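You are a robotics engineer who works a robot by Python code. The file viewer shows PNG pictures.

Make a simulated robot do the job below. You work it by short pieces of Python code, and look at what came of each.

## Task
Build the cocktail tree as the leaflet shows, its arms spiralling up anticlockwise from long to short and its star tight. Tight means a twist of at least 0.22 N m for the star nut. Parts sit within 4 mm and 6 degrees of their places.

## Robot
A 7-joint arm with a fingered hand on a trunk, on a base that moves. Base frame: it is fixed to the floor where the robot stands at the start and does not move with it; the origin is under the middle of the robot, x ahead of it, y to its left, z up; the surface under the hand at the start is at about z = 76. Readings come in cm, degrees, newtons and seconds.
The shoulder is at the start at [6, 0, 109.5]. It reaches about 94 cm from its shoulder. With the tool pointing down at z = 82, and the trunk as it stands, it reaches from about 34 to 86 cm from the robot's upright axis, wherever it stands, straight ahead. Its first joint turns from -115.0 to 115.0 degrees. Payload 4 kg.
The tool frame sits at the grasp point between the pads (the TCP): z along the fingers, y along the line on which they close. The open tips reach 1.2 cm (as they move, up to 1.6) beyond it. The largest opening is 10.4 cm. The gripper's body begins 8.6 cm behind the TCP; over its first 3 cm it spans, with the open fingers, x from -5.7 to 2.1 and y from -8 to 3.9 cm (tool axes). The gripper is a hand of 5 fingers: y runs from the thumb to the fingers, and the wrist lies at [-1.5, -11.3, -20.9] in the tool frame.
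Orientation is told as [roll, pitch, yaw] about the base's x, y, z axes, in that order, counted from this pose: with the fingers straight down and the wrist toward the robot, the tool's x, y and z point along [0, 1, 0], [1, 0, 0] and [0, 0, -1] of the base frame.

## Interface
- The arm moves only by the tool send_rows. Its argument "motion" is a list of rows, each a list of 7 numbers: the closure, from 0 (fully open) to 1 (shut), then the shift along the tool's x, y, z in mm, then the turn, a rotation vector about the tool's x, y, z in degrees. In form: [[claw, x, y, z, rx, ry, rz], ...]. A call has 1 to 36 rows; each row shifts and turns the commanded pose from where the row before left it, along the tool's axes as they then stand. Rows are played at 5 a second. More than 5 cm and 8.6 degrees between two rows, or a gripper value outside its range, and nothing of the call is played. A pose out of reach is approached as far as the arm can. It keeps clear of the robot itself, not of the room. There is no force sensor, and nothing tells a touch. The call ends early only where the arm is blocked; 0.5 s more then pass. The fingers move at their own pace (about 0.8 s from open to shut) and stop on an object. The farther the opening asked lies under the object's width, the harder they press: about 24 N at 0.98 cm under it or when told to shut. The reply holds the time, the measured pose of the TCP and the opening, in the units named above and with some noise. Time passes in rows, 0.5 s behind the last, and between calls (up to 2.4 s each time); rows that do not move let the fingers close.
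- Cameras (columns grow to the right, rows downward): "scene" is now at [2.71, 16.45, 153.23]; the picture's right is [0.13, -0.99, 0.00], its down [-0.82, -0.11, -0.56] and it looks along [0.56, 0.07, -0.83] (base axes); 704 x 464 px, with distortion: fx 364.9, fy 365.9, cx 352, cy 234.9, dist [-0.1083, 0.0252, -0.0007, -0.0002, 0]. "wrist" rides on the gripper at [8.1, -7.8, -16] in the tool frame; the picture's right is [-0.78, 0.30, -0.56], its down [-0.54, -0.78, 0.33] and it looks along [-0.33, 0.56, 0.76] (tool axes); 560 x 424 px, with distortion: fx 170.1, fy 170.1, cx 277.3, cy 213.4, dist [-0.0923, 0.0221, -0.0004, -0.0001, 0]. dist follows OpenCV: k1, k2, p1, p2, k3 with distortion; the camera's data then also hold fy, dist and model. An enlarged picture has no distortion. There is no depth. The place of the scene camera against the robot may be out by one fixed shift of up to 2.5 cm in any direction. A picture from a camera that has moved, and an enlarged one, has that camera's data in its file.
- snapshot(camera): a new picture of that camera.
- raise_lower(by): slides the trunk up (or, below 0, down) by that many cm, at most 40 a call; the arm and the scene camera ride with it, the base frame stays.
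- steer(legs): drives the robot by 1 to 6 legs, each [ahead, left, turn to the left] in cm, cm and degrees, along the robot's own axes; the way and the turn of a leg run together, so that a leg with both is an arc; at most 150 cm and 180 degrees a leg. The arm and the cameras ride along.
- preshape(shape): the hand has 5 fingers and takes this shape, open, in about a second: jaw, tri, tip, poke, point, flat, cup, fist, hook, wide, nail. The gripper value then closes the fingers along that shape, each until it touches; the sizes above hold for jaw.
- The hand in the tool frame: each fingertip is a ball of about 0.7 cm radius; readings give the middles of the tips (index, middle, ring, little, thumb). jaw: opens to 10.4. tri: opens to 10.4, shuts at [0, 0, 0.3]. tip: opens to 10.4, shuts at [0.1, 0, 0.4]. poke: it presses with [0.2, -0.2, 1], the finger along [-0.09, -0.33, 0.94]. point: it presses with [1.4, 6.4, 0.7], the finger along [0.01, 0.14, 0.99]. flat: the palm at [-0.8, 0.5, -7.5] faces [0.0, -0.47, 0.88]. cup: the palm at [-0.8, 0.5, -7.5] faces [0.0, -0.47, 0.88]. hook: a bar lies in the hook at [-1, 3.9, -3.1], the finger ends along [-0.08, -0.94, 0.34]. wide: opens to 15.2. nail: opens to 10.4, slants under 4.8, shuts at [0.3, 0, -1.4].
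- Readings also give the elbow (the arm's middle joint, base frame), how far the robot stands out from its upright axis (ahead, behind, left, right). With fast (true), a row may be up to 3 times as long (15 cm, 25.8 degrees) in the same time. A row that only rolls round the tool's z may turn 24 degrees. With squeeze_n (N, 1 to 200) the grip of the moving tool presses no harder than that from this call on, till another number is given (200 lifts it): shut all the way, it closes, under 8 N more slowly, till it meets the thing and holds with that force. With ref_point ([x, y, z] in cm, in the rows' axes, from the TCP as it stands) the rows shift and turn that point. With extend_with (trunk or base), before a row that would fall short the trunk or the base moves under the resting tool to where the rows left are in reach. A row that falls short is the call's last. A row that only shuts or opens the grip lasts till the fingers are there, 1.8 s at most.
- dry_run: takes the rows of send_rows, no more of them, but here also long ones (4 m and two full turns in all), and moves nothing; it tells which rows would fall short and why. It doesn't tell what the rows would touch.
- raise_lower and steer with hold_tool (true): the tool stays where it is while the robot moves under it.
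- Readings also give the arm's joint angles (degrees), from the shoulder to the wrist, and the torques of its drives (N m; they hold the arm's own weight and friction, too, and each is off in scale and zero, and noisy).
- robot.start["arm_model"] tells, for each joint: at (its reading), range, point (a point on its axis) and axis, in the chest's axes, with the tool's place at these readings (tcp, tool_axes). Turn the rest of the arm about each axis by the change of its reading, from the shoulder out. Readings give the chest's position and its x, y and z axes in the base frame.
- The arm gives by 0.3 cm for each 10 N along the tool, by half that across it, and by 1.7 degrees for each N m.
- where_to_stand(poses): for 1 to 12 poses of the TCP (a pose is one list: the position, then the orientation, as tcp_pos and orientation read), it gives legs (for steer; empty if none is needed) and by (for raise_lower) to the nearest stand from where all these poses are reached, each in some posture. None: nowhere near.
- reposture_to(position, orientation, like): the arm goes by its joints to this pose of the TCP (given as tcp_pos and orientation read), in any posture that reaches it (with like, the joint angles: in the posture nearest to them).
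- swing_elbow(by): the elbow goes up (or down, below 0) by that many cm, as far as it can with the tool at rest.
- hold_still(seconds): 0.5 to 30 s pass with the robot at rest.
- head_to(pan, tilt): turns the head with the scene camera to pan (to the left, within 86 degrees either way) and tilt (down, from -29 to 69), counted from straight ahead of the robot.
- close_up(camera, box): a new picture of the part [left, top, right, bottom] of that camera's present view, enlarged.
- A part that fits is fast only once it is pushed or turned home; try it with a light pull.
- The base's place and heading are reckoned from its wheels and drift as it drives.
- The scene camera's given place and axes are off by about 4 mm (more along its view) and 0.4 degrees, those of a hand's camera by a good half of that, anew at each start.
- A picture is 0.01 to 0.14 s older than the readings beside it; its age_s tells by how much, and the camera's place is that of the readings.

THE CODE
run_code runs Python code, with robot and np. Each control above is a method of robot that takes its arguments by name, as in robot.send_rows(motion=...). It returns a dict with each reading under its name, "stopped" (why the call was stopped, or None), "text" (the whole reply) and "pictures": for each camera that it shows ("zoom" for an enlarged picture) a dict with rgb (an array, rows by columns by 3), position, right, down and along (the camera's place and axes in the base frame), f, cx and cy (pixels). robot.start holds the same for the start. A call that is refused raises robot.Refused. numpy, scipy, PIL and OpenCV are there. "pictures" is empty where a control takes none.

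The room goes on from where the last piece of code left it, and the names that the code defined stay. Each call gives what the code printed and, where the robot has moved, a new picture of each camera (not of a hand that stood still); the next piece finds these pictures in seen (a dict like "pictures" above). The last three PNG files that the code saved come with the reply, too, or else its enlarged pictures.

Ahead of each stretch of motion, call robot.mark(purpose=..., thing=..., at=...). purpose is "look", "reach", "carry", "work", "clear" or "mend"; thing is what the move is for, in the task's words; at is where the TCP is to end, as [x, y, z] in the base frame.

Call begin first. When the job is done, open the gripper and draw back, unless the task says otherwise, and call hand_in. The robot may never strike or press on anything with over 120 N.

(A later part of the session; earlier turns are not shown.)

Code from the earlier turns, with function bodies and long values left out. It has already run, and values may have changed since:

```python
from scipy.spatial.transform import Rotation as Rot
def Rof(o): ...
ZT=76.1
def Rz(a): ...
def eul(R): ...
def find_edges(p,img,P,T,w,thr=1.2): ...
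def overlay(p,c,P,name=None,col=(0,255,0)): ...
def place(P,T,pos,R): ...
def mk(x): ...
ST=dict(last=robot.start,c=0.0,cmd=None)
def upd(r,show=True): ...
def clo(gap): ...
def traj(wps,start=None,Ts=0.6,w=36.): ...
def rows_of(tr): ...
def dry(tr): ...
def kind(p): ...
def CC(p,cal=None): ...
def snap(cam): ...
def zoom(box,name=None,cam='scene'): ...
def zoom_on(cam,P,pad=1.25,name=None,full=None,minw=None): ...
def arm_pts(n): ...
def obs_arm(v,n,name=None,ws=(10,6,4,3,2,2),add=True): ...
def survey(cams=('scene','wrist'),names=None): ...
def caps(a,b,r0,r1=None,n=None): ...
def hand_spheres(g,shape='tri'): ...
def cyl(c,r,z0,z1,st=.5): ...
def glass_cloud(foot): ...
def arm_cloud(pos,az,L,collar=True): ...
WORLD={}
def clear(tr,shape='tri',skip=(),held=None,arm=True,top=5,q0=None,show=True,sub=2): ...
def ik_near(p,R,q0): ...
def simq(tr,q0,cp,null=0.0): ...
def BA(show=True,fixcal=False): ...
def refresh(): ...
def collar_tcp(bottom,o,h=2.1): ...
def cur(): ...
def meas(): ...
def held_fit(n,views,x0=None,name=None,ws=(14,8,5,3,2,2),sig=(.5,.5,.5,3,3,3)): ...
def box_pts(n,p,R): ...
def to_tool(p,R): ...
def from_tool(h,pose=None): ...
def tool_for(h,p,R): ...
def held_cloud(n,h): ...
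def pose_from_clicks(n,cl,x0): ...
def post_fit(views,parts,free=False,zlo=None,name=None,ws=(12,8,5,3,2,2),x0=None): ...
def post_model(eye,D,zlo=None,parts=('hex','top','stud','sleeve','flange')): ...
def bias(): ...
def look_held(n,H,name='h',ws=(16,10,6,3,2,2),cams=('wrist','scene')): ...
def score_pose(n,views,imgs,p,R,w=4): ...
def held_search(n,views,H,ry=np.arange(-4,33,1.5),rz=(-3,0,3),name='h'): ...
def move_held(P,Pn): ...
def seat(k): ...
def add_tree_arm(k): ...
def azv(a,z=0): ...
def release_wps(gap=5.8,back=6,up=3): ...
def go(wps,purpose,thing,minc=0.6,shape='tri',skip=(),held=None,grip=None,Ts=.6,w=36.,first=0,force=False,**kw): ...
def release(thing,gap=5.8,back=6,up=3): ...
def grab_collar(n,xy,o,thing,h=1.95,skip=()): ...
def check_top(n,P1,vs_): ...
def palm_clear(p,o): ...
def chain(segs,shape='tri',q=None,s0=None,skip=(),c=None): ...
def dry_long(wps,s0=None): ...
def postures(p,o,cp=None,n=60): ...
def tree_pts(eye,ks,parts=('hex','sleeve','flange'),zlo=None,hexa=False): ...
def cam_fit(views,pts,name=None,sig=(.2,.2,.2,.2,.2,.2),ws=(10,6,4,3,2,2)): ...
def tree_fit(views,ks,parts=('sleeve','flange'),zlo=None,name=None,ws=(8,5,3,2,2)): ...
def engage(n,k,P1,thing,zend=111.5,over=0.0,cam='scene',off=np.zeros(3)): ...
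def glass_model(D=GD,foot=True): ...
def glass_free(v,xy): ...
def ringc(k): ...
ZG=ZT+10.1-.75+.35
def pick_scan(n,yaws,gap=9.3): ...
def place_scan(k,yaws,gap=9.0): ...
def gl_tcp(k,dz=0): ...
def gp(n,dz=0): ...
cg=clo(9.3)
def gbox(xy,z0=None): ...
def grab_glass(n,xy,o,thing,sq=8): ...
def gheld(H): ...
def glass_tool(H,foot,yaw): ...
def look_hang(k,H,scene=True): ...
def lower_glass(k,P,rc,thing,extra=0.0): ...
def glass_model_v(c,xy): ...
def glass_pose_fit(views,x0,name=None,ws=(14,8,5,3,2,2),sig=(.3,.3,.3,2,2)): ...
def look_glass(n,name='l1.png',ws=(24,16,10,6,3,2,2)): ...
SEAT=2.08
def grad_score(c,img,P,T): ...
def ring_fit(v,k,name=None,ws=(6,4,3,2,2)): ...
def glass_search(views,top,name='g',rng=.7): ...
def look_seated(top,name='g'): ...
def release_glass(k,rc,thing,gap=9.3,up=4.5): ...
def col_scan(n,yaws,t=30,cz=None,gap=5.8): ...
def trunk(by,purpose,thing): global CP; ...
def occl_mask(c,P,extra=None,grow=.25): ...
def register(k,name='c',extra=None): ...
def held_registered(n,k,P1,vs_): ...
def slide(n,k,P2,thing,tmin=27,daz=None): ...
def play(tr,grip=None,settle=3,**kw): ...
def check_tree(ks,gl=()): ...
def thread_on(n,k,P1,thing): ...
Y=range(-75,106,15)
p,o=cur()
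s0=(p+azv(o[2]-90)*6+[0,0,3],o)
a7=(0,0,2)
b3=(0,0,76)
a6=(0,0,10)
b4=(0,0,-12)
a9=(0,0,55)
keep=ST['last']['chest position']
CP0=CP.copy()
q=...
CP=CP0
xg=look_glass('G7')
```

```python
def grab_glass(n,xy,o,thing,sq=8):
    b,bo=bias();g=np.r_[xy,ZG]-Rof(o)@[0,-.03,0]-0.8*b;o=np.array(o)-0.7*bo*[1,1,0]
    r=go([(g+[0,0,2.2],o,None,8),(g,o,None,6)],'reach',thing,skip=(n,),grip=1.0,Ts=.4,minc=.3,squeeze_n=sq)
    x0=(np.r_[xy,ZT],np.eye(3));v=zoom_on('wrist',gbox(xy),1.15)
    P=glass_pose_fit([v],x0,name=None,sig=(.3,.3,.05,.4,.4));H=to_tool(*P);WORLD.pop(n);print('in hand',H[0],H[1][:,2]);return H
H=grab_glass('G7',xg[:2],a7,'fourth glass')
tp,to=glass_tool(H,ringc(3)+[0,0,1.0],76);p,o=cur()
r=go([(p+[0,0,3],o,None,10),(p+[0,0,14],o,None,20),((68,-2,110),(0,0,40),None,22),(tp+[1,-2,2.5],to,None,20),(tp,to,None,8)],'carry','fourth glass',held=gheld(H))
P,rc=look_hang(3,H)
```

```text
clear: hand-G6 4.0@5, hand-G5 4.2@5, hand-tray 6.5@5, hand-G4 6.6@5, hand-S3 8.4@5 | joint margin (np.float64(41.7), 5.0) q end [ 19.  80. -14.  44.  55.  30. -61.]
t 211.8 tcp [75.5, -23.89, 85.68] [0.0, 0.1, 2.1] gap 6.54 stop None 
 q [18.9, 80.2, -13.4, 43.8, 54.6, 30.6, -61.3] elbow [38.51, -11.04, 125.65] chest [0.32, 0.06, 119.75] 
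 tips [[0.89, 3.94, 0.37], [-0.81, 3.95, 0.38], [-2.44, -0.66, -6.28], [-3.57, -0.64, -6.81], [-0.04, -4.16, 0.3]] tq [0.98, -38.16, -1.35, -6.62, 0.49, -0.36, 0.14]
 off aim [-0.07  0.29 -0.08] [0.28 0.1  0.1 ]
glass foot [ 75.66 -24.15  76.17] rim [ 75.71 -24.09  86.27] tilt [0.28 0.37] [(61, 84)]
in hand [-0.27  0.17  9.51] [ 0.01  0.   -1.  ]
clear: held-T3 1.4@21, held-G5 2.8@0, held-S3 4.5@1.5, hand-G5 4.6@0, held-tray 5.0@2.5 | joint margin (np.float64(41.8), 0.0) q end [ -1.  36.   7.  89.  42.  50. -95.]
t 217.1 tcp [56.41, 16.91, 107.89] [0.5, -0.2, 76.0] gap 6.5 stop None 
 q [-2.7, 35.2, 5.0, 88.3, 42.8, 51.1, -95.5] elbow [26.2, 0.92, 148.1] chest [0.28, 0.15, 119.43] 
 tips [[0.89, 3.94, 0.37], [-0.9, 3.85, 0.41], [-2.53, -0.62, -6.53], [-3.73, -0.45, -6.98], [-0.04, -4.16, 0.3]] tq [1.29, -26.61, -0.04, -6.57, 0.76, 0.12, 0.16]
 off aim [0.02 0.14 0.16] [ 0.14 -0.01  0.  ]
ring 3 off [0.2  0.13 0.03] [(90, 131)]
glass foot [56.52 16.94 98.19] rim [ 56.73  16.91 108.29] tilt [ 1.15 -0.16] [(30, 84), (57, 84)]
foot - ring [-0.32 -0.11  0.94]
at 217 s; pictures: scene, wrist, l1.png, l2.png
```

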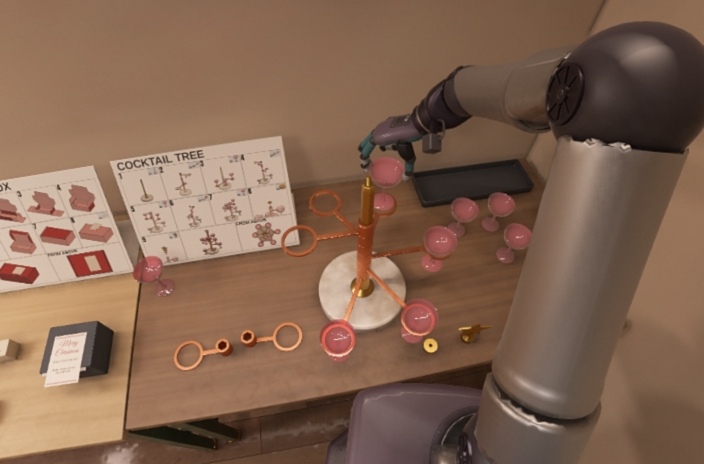

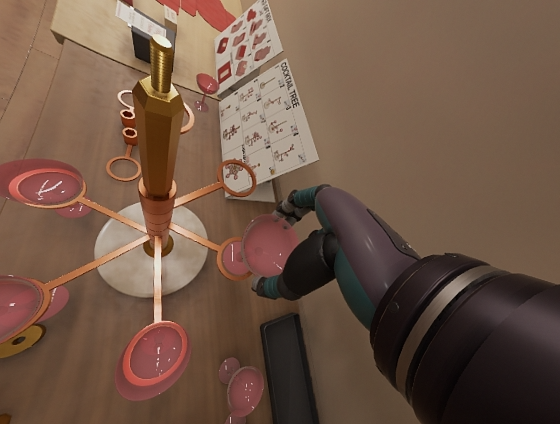

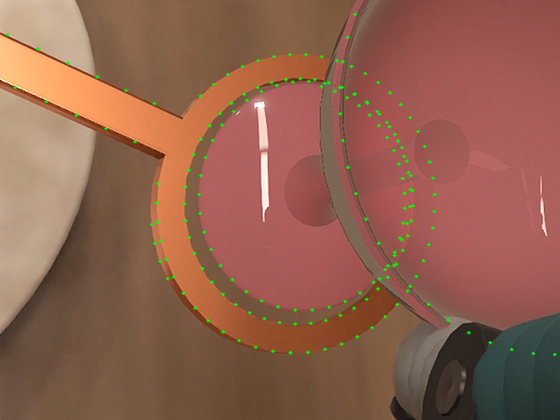

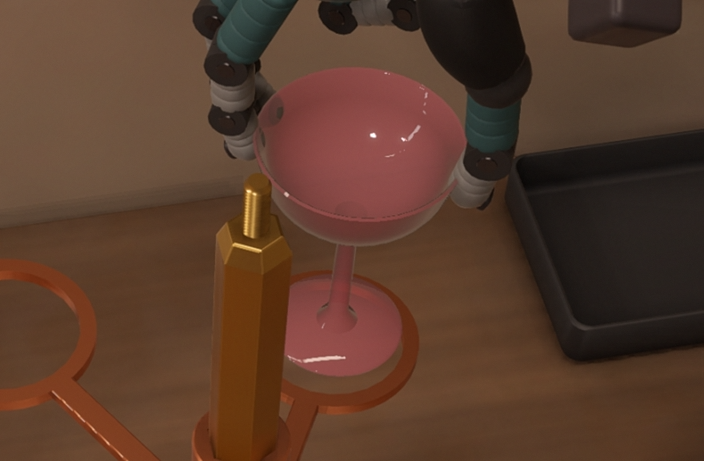

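```python
def scene_hang(k,P):
    rs,_=ring_fit(ST['vs'],k);Ps=glass_pose_fit([ST['vs']],(P[0]+rs-rc,P[1]),name='s',sig=(.15,.15,.1,1.5,1.5),ws=(8,5,3,2,2));print('scene: foot - ring',Ps[0]-rs);return Ps,rs
Ps,rs=scene_hang(3,P)
```

```text
ring 3 off [ 0.01  0.1  -0.08] [(79, 143)]
glass foot [56.35 16.85 98.14] rim [ 56.59  16.77 108.24] tilt [ 1.35 -0.46] [(67, 84)]
scene: foot - ring [-0.31 -0.16  1.  ]
at 217 s; pictures: s0.png
```

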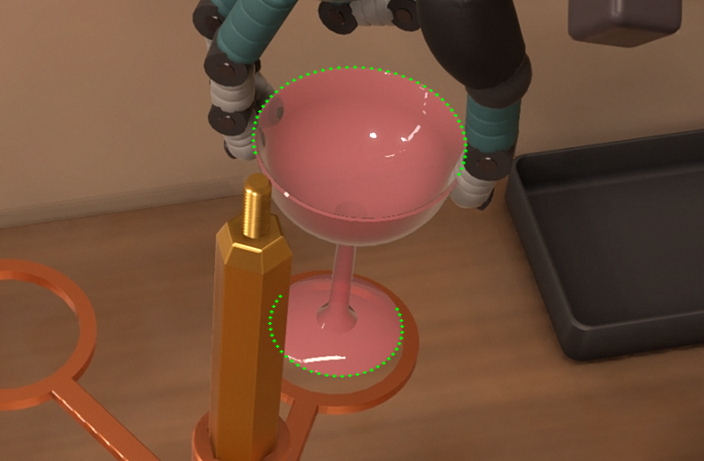

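```python
def lower_glass(k,P,rc,thing,extra=0.0,gain=.9):
    ax=P[1][:,2];D=Rot.from_rotvec(gain*np.cross(ax,[0,0,1])).as_matrix();top=P[0]+10.1*ax
    p,o=cur();t,_=meas();o2=eul(D@Rof(o));ax2=D@ax;seatp=top-SEAT*ax2;foot=top-10.1*ax2
    base=p+(top+D@(t-top)-t)
    p1=base+np.r_[(rc-foot)[:2],-.25];p2=base+(rc-seatp)-[0,0,extra]
    r=go([(p1,o2,None,2),(p1-[0,0,2.2],o2,None,5),(p2+[0,0,1.2],o2,None,10),(p2,o2,None,2.5)],'carry',thing,skip=('T%d'%k,),Ts=.4,w=10)
    WORLD['H%d'%k]=glass_cloud(ringc(k)-[0,0,10.1-SEAT])
    Pn,vw=look_seated(rc+[0,0,SEAT]);print('in hand now',to_tool(*Pn)[0]);return Pn
Pn=lower_glass(3,P,rc+[0,.02,0],'fourth glass')
def scene_glass(k,name='s'):
    top=ringc(k)+[0,0,SEAT];v=zoom_on('scene',gbox(top[:2],top[2]-10.1),1.3);return glass_search([v],top,name=name,rng=.4)
Ps=scene_glass(3);print(rs)
```

```text
clear: hand-post 5.2@10.5, hand-T4 5.3@11, hand-T5 8.6@11, hand-H2 9.3@11, hand-T2 9.9@11 | joint margin (np.float64(53.3), 1.0) q end [   2.   45.   11.   91.   45.   40. -105.]
t 219.6 tcp [56.67, 17.12, 98.85] [-0.5, -0.5, 75.9] gap 6.5 stop None 
 q [-0.9, 44.5, 7.9, 90.8, 48.0, 41.1, -106.4] elbow [30.43, 0.46, 144.47] chest [0.29, 0.14, 119.42] 
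 tips [[0.89, 3.94, 0.37], [-0.9, 3.85, 0.41], [-2.53, -0.62, -6.53], [-3.73, -0.45, -6.98], [-0.04, -4.16, 0.3]] tq [1.21, -26.14, 0.62, -4.64, 0.6, 0.14, 0.08]
 off aim [0.15 0.19 0.08] [ 0.19 -0.19 -0.1 ]
glass foot [56.65 17.06 89.23] rim [56.79 17.01 99.33] tilt [ 0.77 -0.27] [(54, 84)]
in hand now [ 0.08 -0.14  9.62]
glass foot [56.57 17.09 89.19] rim [56.81 16.94 99.29] tilt [ 1.36 -0.84] [(54, 84)]
[56.66 17.01 97.14]
at 220 s; pictures: scene, wrist, g0.png, s0.png
```

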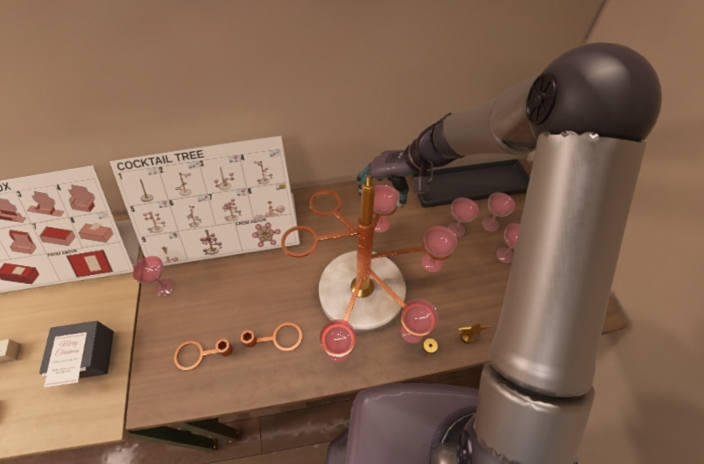

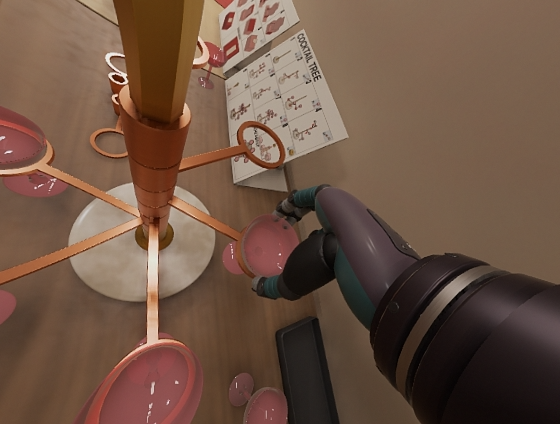

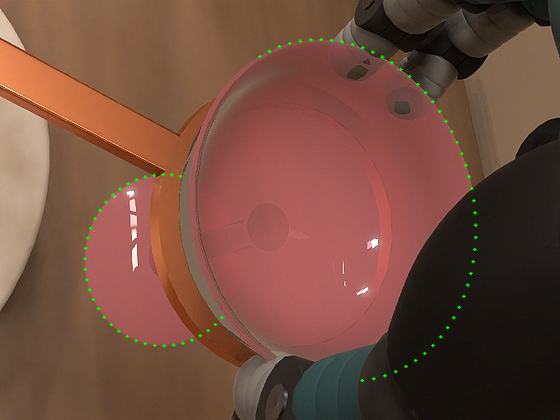

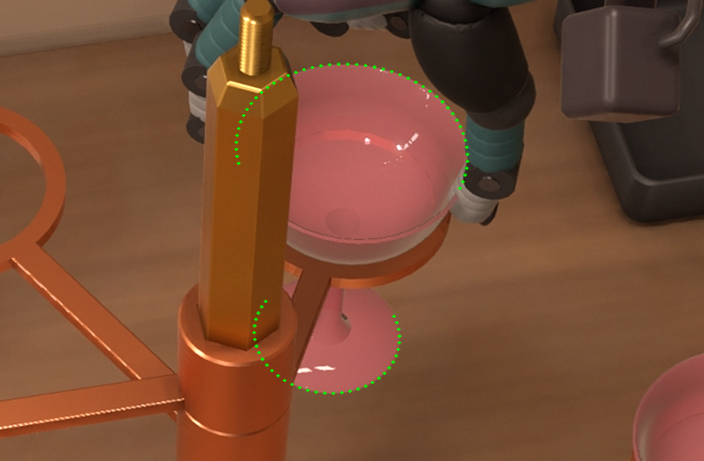

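```python
release_glass(3,rc,'fourth glass');Ps=scene_glass(3)
```

```text
t 222.1 tcp [56.73, 17.0, 103.21] [-0.5, -0.5, 75.9] gap 9.25 stop None 
 q [-1.6, 39.7, 6.7, 90.1, 45.3, 45.4, -101.2] elbow [28.31, 0.66, 146.17] chest [0.27, 0.14, 119.41] 
 tips [[0.89, 5.35, 0.32], [-0.85, 5.25, 0.39], [-2.48, -0.7, -5.46], [-3.6, -0.82, -6.22], [0.01, -5.39, 0.34]] tq [0.64, -26.88, 0.13, -5.83, 0.57, 0.13, 0.18]
 off aim [ 0.21  0.07 -0.06] [ 0.19 -0.19 -0.1 ]
glass foot [56.6  17.05 89.28] rim [56.86 17.   99.37] tilt [ 1.48 -0.32] [(69, 84)]
rim over ring [ 0.02 -0.05  2.12]
glass foot [56.56 17.05 89.21] rim [56.76 16.89 99.31] tilt [ 1.14 -0.89] [(51, 84)]
at 222 s; pictures: scene, wrist, g0.png, s0.png
```

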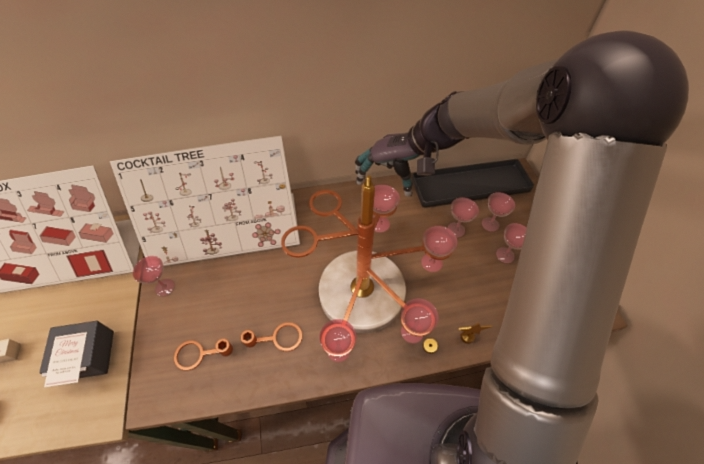

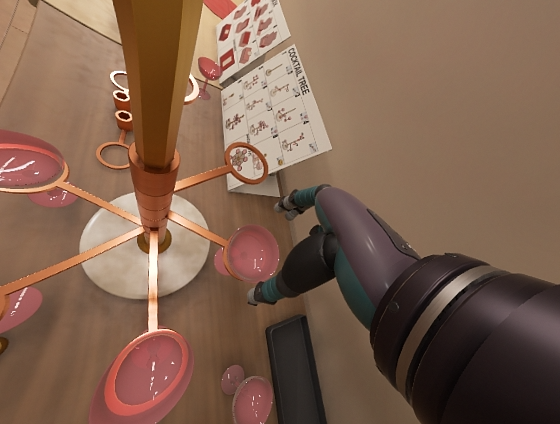

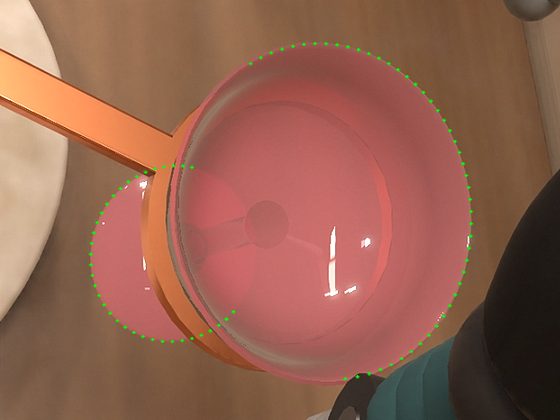

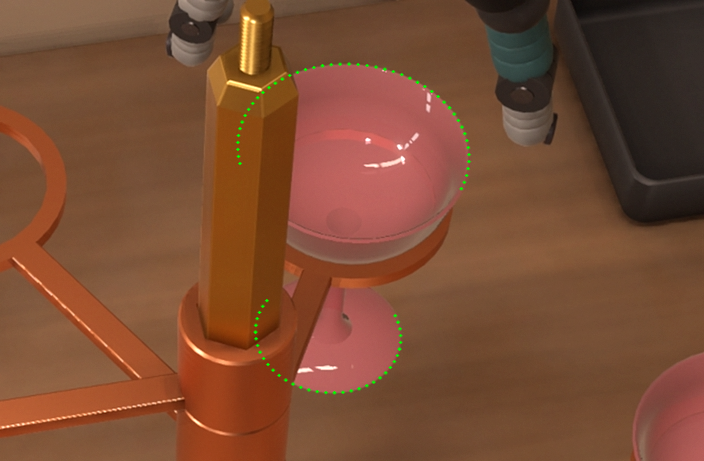

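```python
r=go([((58,12,106),(0,0,70),None,18),((62,-8,104),(0,0,42),None,22),(gp('G6',12),a6,None,22),(gp('G6',3.5),a6,None,15)],'reach','fifth glass')
xg=look_glass('G6')
```

```text
clear: hand-G6 2.5@18, hand-H3 3.2@0, hand-T4 4.9@0, hand-T3 5.6@0, hand-post 5.7@0 | joint margin (np.float64(55.1), 4.0) q end [ 34.  64.  -2.  72.  61.  31. -95.]
t 227.0 tcp [62.88, -28.43, 89.29] [0.2, 0.0, 10.2] gap 9.25 stop None 
 q [31.8, 63.6, -5.1, 72.0, 64.9, 32.2, -96.3] elbow [32.71, -16.47, 134.91] chest [0.23, -0.15, 119.56] 
 tips [[0.89, 5.35, 0.32], [-0.85, 5.25, 0.39], [-2.48, -0.7, -5.46], [-3.6, -0.82, -6.22], [0.02, -5.54, 0.26]] tq [1.0, -33.55, -0.42, -5.13, 0.56, -0.04, 0.07]
 off aim [0.11 0.36 0.  ] [0.2 0.  0.2]
G6 [ 62.75 -28.86  76.1 ] [(61, 84)] stored [ 62.77 -28.79]
at 227 s; pictures: scene, wrist, l1.png
```

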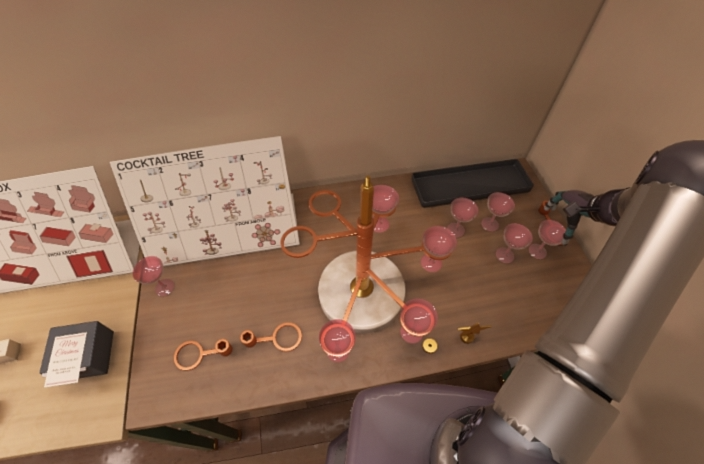

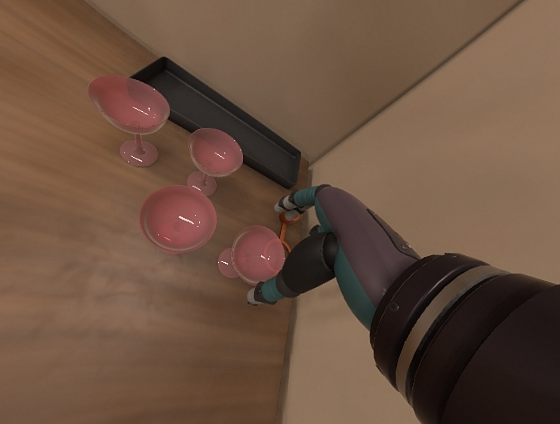

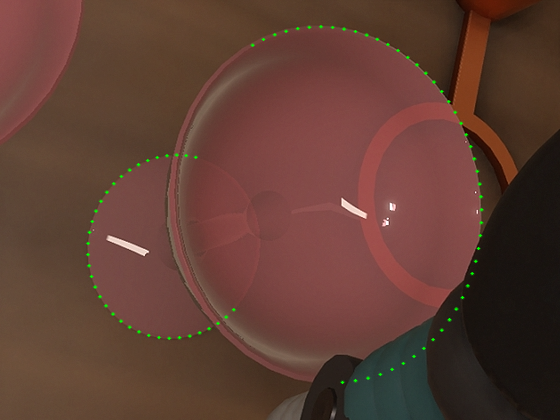

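```python
ST['cmd']+=np.array([.1,.2,0,.2,0,0])
H=grab_glass('G6',xg[:2],a6,'fifth glass')
tp,to=glass_tool(H,ringc(4)+[0,0,1.0],-12);p,o=cur()
r=go([(p+[0,0,3],o,None,10),(p+[0,0,14],o,None,20),((63,5,114),(0,0,5),None,22),((60,22,115),to,None,22),(tp+[1,-1,2.5],to,None,20),(tp,to,None,8)],'carry','fifth glass',held=gheld(H))
P,rc=look_hang(4,H)
```

```text
clear: hand-G4 6.7@5, hand-G5 7.2@5, hand-table 8.6@5, hand-wallR 8.9@5, hand-S3 9.1@5 | joint margin (np.float64(67.7), 5.0) q end [ 34.  68.  -2.  70.  65.  30. -99.]
t 230.6 tcp [62.66, -28.73, 85.63] [0.2, 0.0, 10.2] gap 6.46 stop None 
 q [32.8, 68.0, -4.0, 70.1, 67.7, 30.8, -100.5] elbow [33.13, -17.92, 132.94] chest [0.24, -0.16, 119.59] 
 tips [[0.91, 4.03, 0.39], [-0.88, 3.88, 0.34], [-2.49, -0.75, -6.09], [-3.56, -0.79, -6.67], [0.02, -4.12, 0.35]] tq [0.98, -34.43, -0.46, -5.45, 0.53, 0.1, 0.13]
 off aim [-0.12  0.25 -0.16] [0.2 0.  0.2]
glass foot [ 62.86 -28.99  76.11] rim [ 62.87 -28.83  86.21] tilt [0.1  0.94] [(57, 84)]
in hand [-0.33  0.15  9.51] [ 0.02  0.   -1.  ]
clear: held-T4 1.4@24, held-G4 2.9@0, held-S3 3.3@0, hand-G4 5.0@1.5, held-H3 5.7@19.5 | joint margin (np.float64(28.8), 23.0) q end [-83.  43. -62.  95.  17.  35.  40.]
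t 236.7 tcp [52.22, 29.54, 110.91] [1.2, -0.1, -11.7] gap 6.44 stop None 
 q [-84.2, 43.7, -64.1, 95.2, 21.0, 34.8, 35.6] elbow [8.69, 24.25, 144.89] chest [0.07, 0.27, 119.44] 
 tips [[0.91, 4.03, 0.39], [-0.88, 3.88, 0.34], [-2.58, -0.34, -6.61], [-3.66, -0.5, -7.03], [0.02, -4.12, 0.35]] tq [1.29, -22.44, -4.86, -5.41, -0.29, -0.74, 0.09]
 off aim [-0.08  0.14 -0.23] [0.09 0.16 0.3 ]
ring 4 off [-0.   -0.09  0.09] [(102, 133)]
glass foot [ 52.38  29.58 101.41] rim [ 52.43  29.36 111.51] tilt [ 0.29 -1.27] [(33, 84), (54, 84)]
foot - ring [-0.07  0.45  0.7 ]
at 237 s; pictures: scene, wrist, l1.png, l2.png
```

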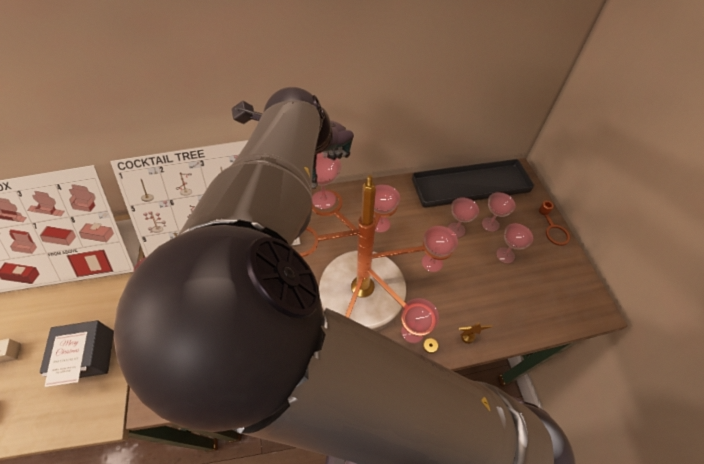

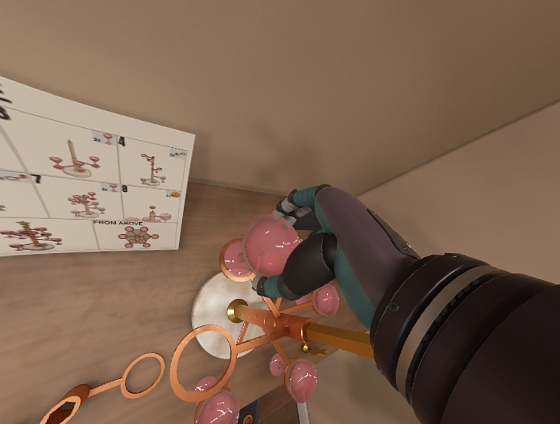

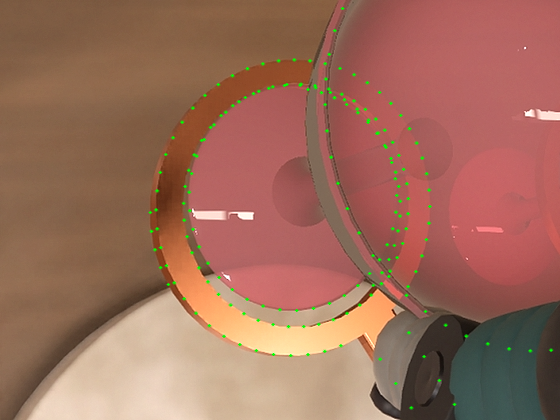

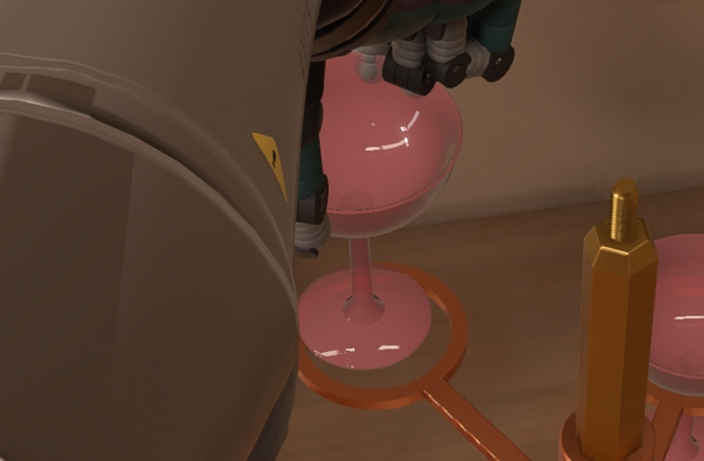

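```python
Ps,rs=scene_hang(4,P)
assert np.linalg.norm((Ps[0]-rs-(P[0]-rc))[:2])<.25
Pn=lower_glass(4,P,rc,'fifth glass');Ps=scene_glass(4);print(rs)
```

```text
ring 4 off [ 0.19 -0.04 -0.12] [(102, 143)]
glass foot [ 52.61  29.64 101.16] rim [ 52.57  29.38 111.26] tilt [-0.24 -1.5 ] [(49, 84)]
scene: foot - ring [-0.03  0.46  0.67]
clear: hand-post 4.3@6.5, hand-T5 5.6@11, fore-post 6.4@11, hand-H3 6.8@11, hand-T3 9.1@11 | joint margin (np.float64(28.1), 0.0) q end [-79.  50. -54.  98.  19.  24.  42.]
t 239.2 tcp [52.24, 29.34, 102.42] [0.0, -0.9, -12.0] gap 6.44 stop None 
 q [-80.9, 52.3, -57.7, 98.2, 25.8, 25.1, 36.7] elbow [10.49, 27.22, 141.3] chest [0.07, 0.29, 119.48] 
 tips [[0.91, 4.03, 0.39], [-0.88, 3.88, 0.34], [-2.58, -0.34, -6.61], [-3.66, -0.5, -7.03], [0.02, -4.12, 0.35]] tq [1.33, -23.06, -5.11, -4.4, -0.2, -0.5, 0.17]
 off aim [-0.08  0.19  0.01] [-0.05 -0.15 -0.01]
glass foot [52.33 29.16 92.72] rim [ 52.36  29.1  102.82] tilt [ 0.14 -0.37] [(53, 84)]
in hand now [-0.15 -0.02  9.7 ]
glass foot [52.83 29.2  92.52] rim [ 52.12  28.89 102.59] tilt [-4.08 -1.75] [(45, 84)]
[ 52.65  29.18 100.5 ]
at 239 s; pictures: scene, wrist, g0.png, s0.png
```

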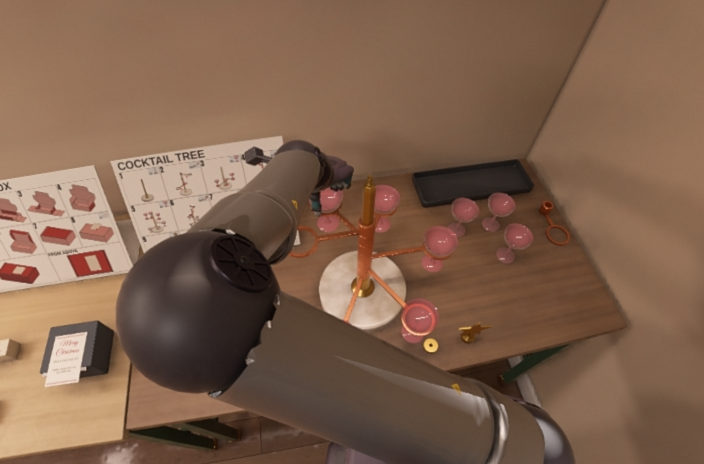

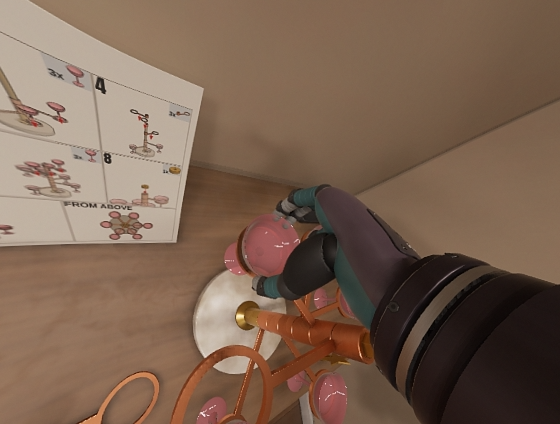

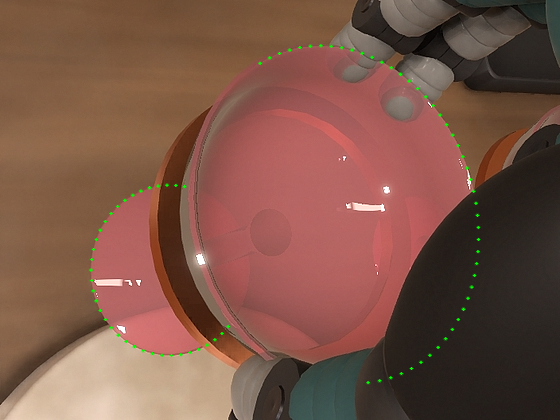

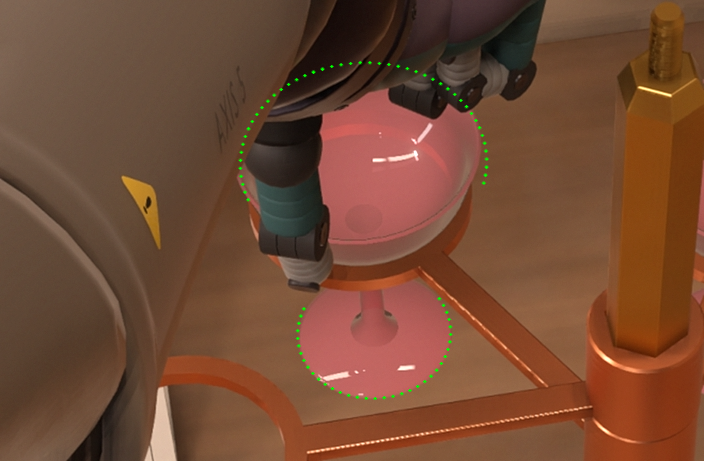

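```python
release_glass(4,rc,'fifth glass');Ps=scene_glass(4)
```

```text
t 241.6 tcp [52.24, 29.2, 106.94] [0.0, -0.9, -12.0] gap 9.37 stop None 
 q [-83.1, 48.1, -61.7, 97.2, 23.0, 30.2, 36.4] elbow [9.03, 25.79, 142.72] chest [0.06, 0.27, 119.48] 
 tips [[0.92, 5.33, 0.45], [-0.86, 5.39, 0.39], [-2.48, -0.64, -5.61], [-3.57, -0.8, -6.18], [0.02, -5.48, 0.37]] tq [1.1, -21.85, -5.07, -5.03, -0.25, -0.54, 0.16]
 off aim [-0.08  0.05  0.03] [-0.05 -0.15 -0.01]
glass foot [52.42 29.04 92.59] rim [ 52.44  29.26 102.69] tilt [0.13 1.29] [(72, 84)]
rim over ring [-0.01  0.14  1.98]
glass foot [52.56 28.95 92.7 ] rim [ 52.52  29.25 102.8 ] tilt [-0.18  1.69] [(63, 84)]
at 242 s; pictures: scene, wrist, g0.png, s0.png
```

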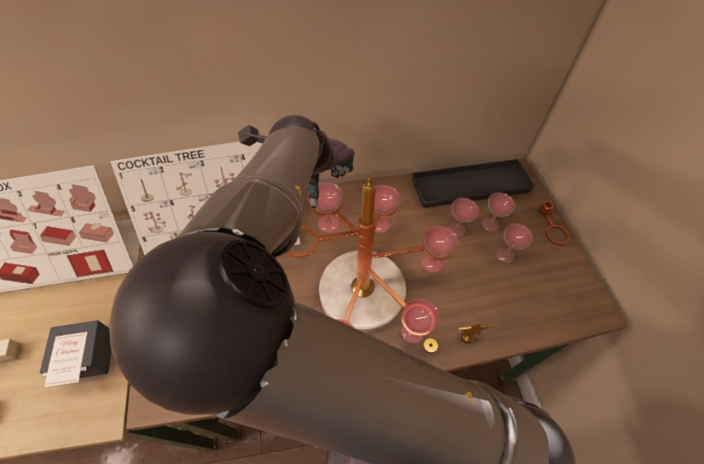

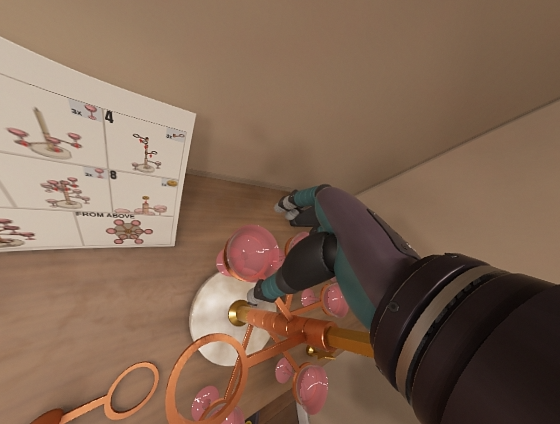

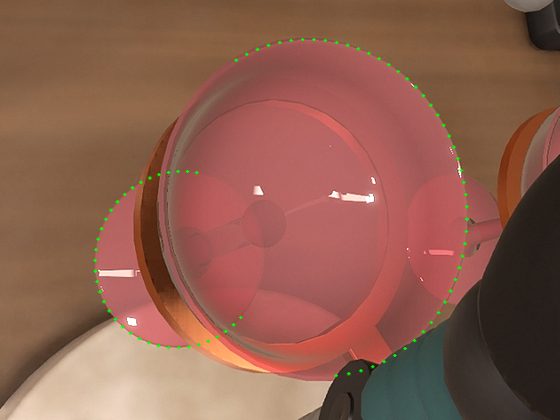

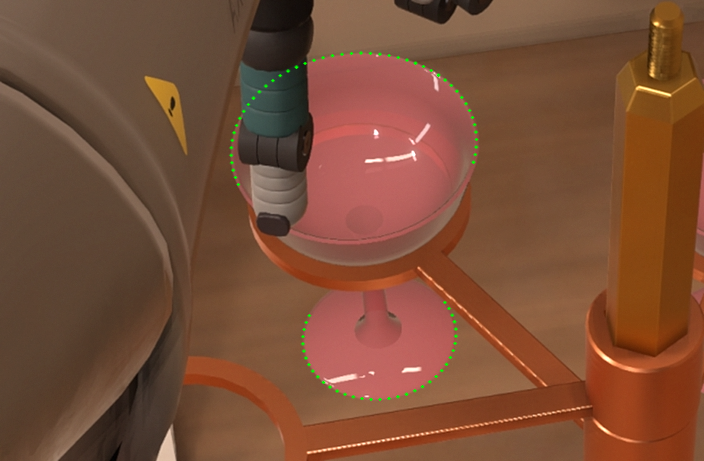

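```python
r=go([((52,31,110),(0,0,-10),None,16),((46,44,112),(0,0,8),None,22),(gp('G9',14)+[0,-1,0],a9,None,22),(gp('G9',3.5),a9,None,15)],'reach','sixth glass')
xg=look_glass('G9')
```

```text
clear: hand-G9 2.5@18, hand-H4 3.5@0, hand-T5 4.4@0, hand-post 4.6@0, hand-T4 5.8@0 | joint margin (np.float64(23.7), 6.0) q end [-72.  82. -19.  33.  14.  30.  11.]
t 245.7 tcp [37.64, 71.69, 89.1] [0.2, -0.2, 54.7] gap 9.37 stop None 
 q [-74.1, 83.2, -26.4, 32.8, 23.9, 30.4, 7.5] elbow [15.48, 33.77, 123.52] chest [0.12, 0.36, 119.57] 
 tips [[0.92, 5.33, 0.45], [-0.86, 5.39, 0.39], [-2.48, -0.64, -5.61], [-3.57, -0.8, -6.18], [0.02, -5.48, 0.37]] tq [1.18, -37.41, -2.49, -6.47, -0.06, -0.68, 0.18]
 off aim [ 0.08  0.19 -0.19] [ 0.2 -0.2 -0.3]
G9 [37.81 71.63 76.13] [(53, 84)] stored [37.56 71.5 ]
at 246 s; pictures: scene, wrist, l1.png
```

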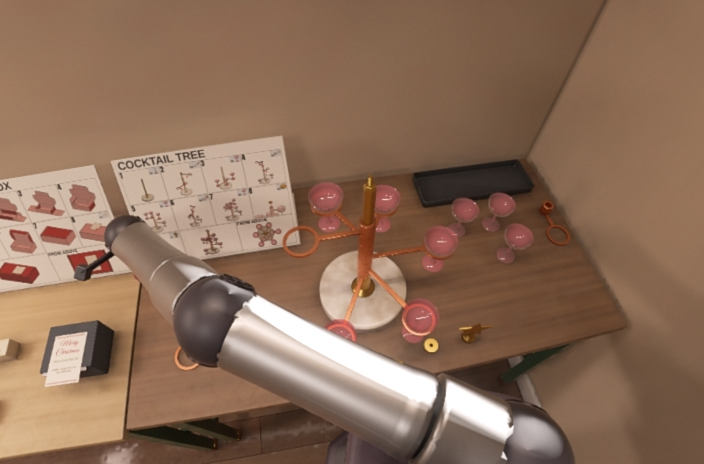

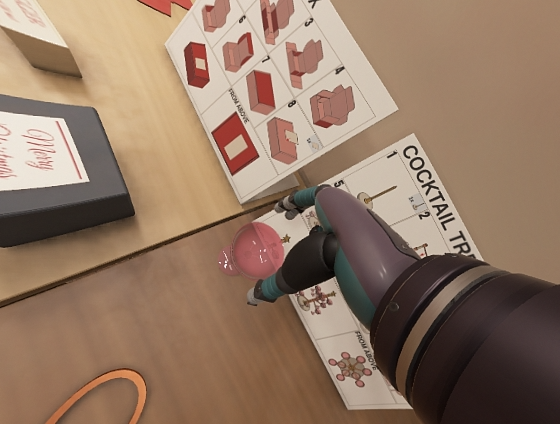

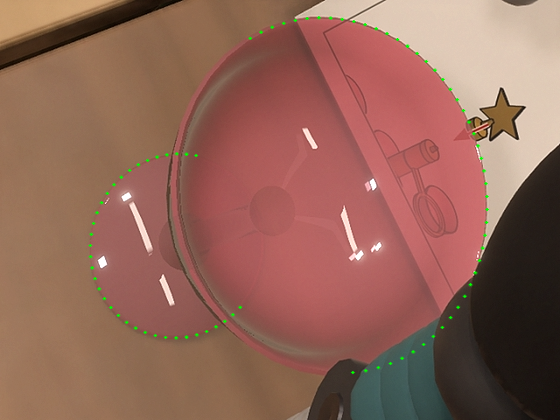

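```python
HN=(np.array([0,-.03,9.6]),np.diag([1,-1,-1.]))
H=grab_glass('G9',xg[:2],a9,'sixth glass');H=(np.r_[HN[0][:2],H[0][2]],HN[1])
trunk(9,'carry','sixth glass')
tp,to=glass_tool(H,ringc(5)+[0,0,1.0],28);p,o=cur()
r=go([(p+[0,-6,10],o,None,20),((38.5,45,117),(0,0,35),None,22),(tp+[0,2,2.5],to,None,20),(tp,to,None,8)],'carry','sixth glass',held=gheld(H))
P,rc=look_hang(5,H)
```

```text
clear: hand-leaflet 5.2@5, hand-table 8.7@5, hand-S1 15.1@5, fore-T5 15.6@5, fore-leaflet 21.2@5 | joint margin (np.float64(27.1), 5.0) q end [-73.  88. -26.  29.  23.  30.   9.]
t 249.4 tcp [37.81, 71.61, 85.76] [-0.2, 0.4, 55.3] gap 6.5 stop None 
 q [-73.0, 87.8, -26.3, 28.6, 23.5, 30.2, 8.2] elbow [16.37, 33.39, 120.63] chest [0.12, 0.36, 119.57] 
 tips [[0.92, 3.75, 0.37], [-0.86, 3.66, 0.37], [-2.49, -0.53, -6.24], [-3.6, -0.62, -6.87], [-0.03, -4.29, 0.41]] tq [0.95, -39.42, -2.1, -6.6, -0.03, -0.76, 0.15]
 off aim [ 0.05  0.11 -0.18] [-0.06  0.26  0.3 ]
glass foot [37.77 71.49 76.04] rim [37.69 71.56 86.14] tilt [-0.45  0.38] [(49, 84)]
in hand [-0.   -0.05  9.72] [ 0.01 -0.01 -1.  ]
t 251.2 tcp [37.64, 71.63, 94.73] [-0.2, 0.4, 55.2] gap 6.51 stop None 
 q [-73.6, 88.5, -29.1, 28.4, 27.3, 30.3, 6.9] elbow [15.83, 33.5, 129.71] chest [0.13, 0.43, 128.72] 
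 tips [[0.92, 3.75, 0.37], [-0.86, 3.66, 0.37], [-2.52, -0.51, -6.63], [-3.65, -0.52, -7.12], [0.08, -4.32, 0.3]] tq [1.17, -39.09, -2.18, -6.44, -0.03, -0.85, 0.17]
bias (array([-0.12,  0.13, -0.21]), array([-0.06,  0.26,  0.2 ]))
clear: held-T5 1.4@17, hand-post 7.0@17, held-H4 7.1@17, held-leaflet 7.9@0, held-post 8.1@17 | joint margin (np.float64(26.3), 12.0) q end [-76.  23. -36. 119.  16.   7.   3.]
t 255.0 tcp [39.7, 31.82, 114.66] [0.1, 0.1, 28.0] gap 6.46 stop None 
 q [-78.8, 23.2, -38.4, 119.0, 22.6, 7.3, -2.3] elbow [8.72, 13.55, 160.64] chest [0.12, 0.18, 128.36] 
 tips [[0.92, 3.75, 0.37], [-0.93, 3.61, 0.41], [-2.52, -0.51, -6.63], [-3.65, -0.52, -7.12], [0.08, -4.32, 0.3]] tq [1.25, -16.94, -2.01, -5.39, 0.11, -0.83, 0.09]
 off aim [-0.03  0.06 -0.08] [0.1 0.1 0. ]
ring 5 off [ 0.03  0.09 -0.09] [(98, 133)]
glass foot [ 39.66  31.82 104.77] rim [ 39.63  32.04 114.86] tilt [-0.18  1.26] [(34, 84), (58, 84)]
foot - ring [-0.07 -0.02  0.84]
at 255 s; pictures: scene, wrist, l1.png, l2.png
```

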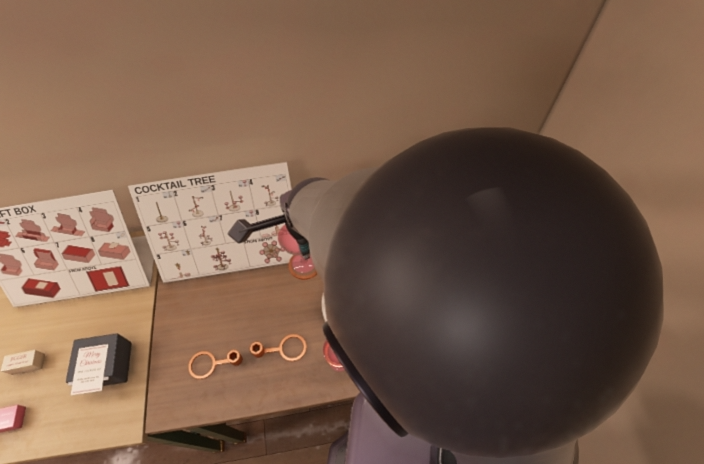

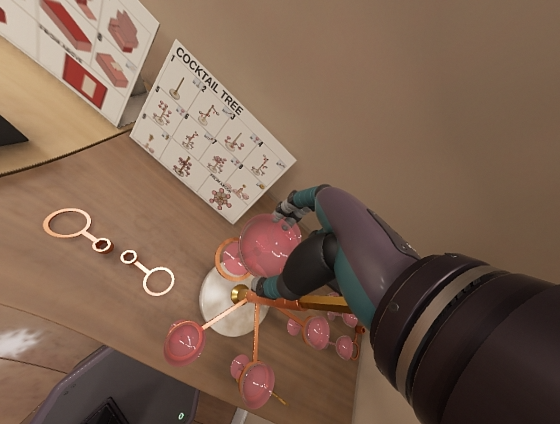

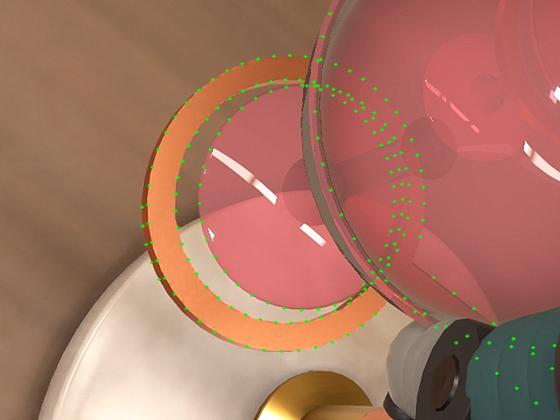

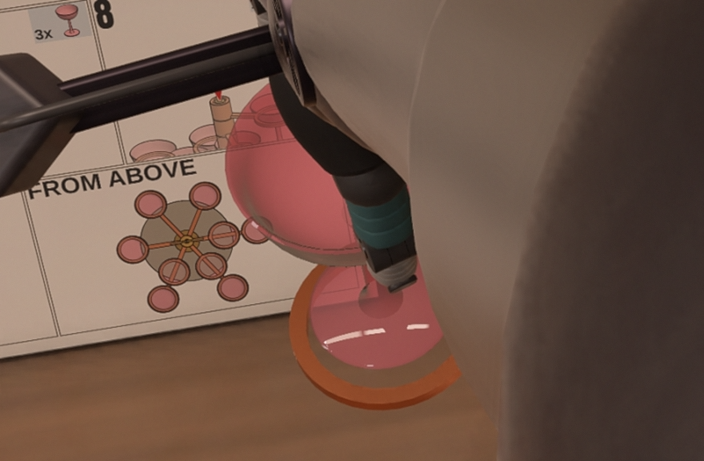

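```python
ax=np.array([np.radians(-.1),np.radians(.9),1]);ax/=np.linalg.norm(ax);P=(P[0],Rot.from_rotvec(np.cross([0,0,1],ax)).as_matrix())
Pn=lower_glass(5,P,rc,'sixth glass')
```

```text
clear: hand-post 5.6@9, hand-H4 6.7@10, hand-T4 8.7@10, fore-post 10.8@10, hand-T3 11.1@10 | joint margin (np.float64(31.4), 7.0) q end [-57.  33. -14. 121.  22.  -9.  -3.]
t 257.4 tcp [39.73, 31.75, 105.74] [0.9, -0.2, 27.9] gap 6.48 stop None 
 q [-56.8, 33.3, -13.6, 120.7, 22.1, -9.6, -2.9] elbow [16.28, 15.9, 157.82] chest [0.14, 0.2, 128.36] 
 tips [[0.92, 3.75, 0.37], [-0.88, 3.76, 0.38], [-2.52, -0.51, -6.63], [-3.65, -0.52, -7.12], [-0.05, -4.21, 0.31]] tq [1.3, -20.0, -1.53, -3.79, 0.0, -0.62, 0.09]
 off aim [-0.08  0.12 -0.14] [ 0.14  0.1  -0.1 ]
glass foot [39.9  31.61 96.1 ] rim [ 39.93  31.76 106.2 ] tilt [0.22 0.82] [(56, 84)]
in hand now [-0.35  0.05  9.64]
at 257 s; pictures: scene, wrist, g0.png
```

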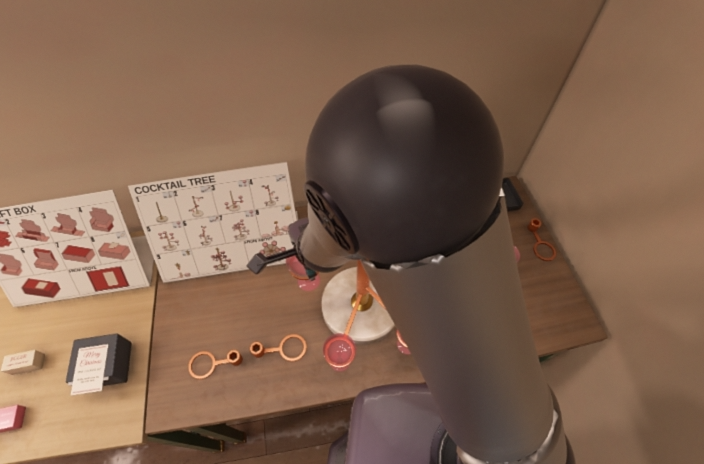

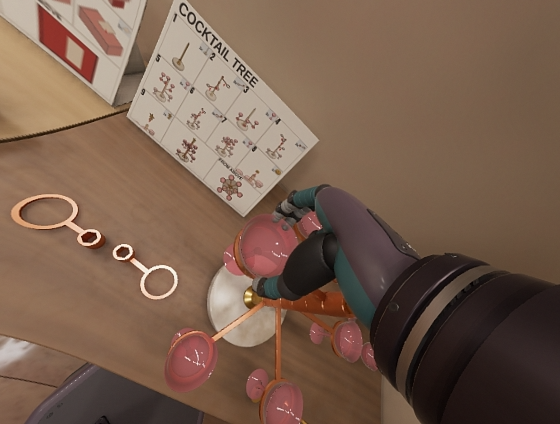

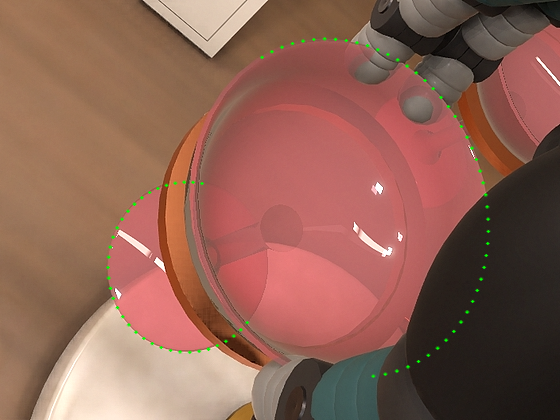

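```python
release_glass(5,rc+[.15,-.05,0],'sixth glass')
col_scan('S1',[-40,-20,0,20,40,60,80])
for t in(30,22): col_scan('S2',[-90,-75,-20,0,15,30,45,60,75,90],t=t)
```

```text
t 259.7 tcp [39.66, 31.62, 110.32] [1.0, -0.2, 27.9] gap 9.34 stop None 
 q [-64.8, 26.9, -22.9, 120.7, 24.4, -1.8, -4.8] elbow [12.68, 14.28, 159.66] chest [0.11, 0.18, 128.36] 
 tips [[0.91, 5.39, 0.45], [-0.87, 5.45, 0.43], [-2.58, -0.72, -5.58], [-3.67, -0.93, -6.22], [0.02, -5.44, 0.29]] tq [0.64, -19.27, -1.86, -4.45, 0.07, -0.62, 0.1]
 off aim [-0.15 -0.01 -0.06] [ 0.24  0.1  -0.1 ]
glass foot [39.79 31.68 96.27] rim [ 39.6   31.77 106.36] tilt [-1.1   0.54] [(70, 84)]
rim over ring [-0.29 -0.02  2.44]
S1 -40:hand-S2 -0.7/41 | -20:hand-S2 -0.8/43 | 0:hand-S2 -0.7/48 | 20:hand-S2 -0.6/55 | 40:hand-S2 -0.4/62 | 60:fore-H5 -0.2/57 | 80:fore-H5 -4.4/47
S2 -90:hand-S1 -0.2/1 | -75:hand-S1 -0.6/0 | -20:hand-S1 1.8/47 | 0:hand-S1 3.0/53 | 15:hand-H0 3.8/55 | 30:hand-H0 1.7/55 | 45:hand-H0 1.2/59 | 60:hand-H5 -0.4/55 | 75:hand-H5 -4.5/48 | 90:fore-H5 -5.0/48
S2 -90:hand-S1 0.0/8 | -75:hand-S1 -0.5/5 | -20:hand-S1 1.8/45 | 0:hand-S1 3.0/49 | 15:hand-S1 3.9/53 | 30:hand-S1 4.0/55 | 45:hand-S1 3.1/57 | 60:fore-H5 0.8/61 | 75:fore-H5 -2.4/57 | 90:fore-H5 -4.7/52
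at 260 s; pictures: scene, wrist, g0.png
```

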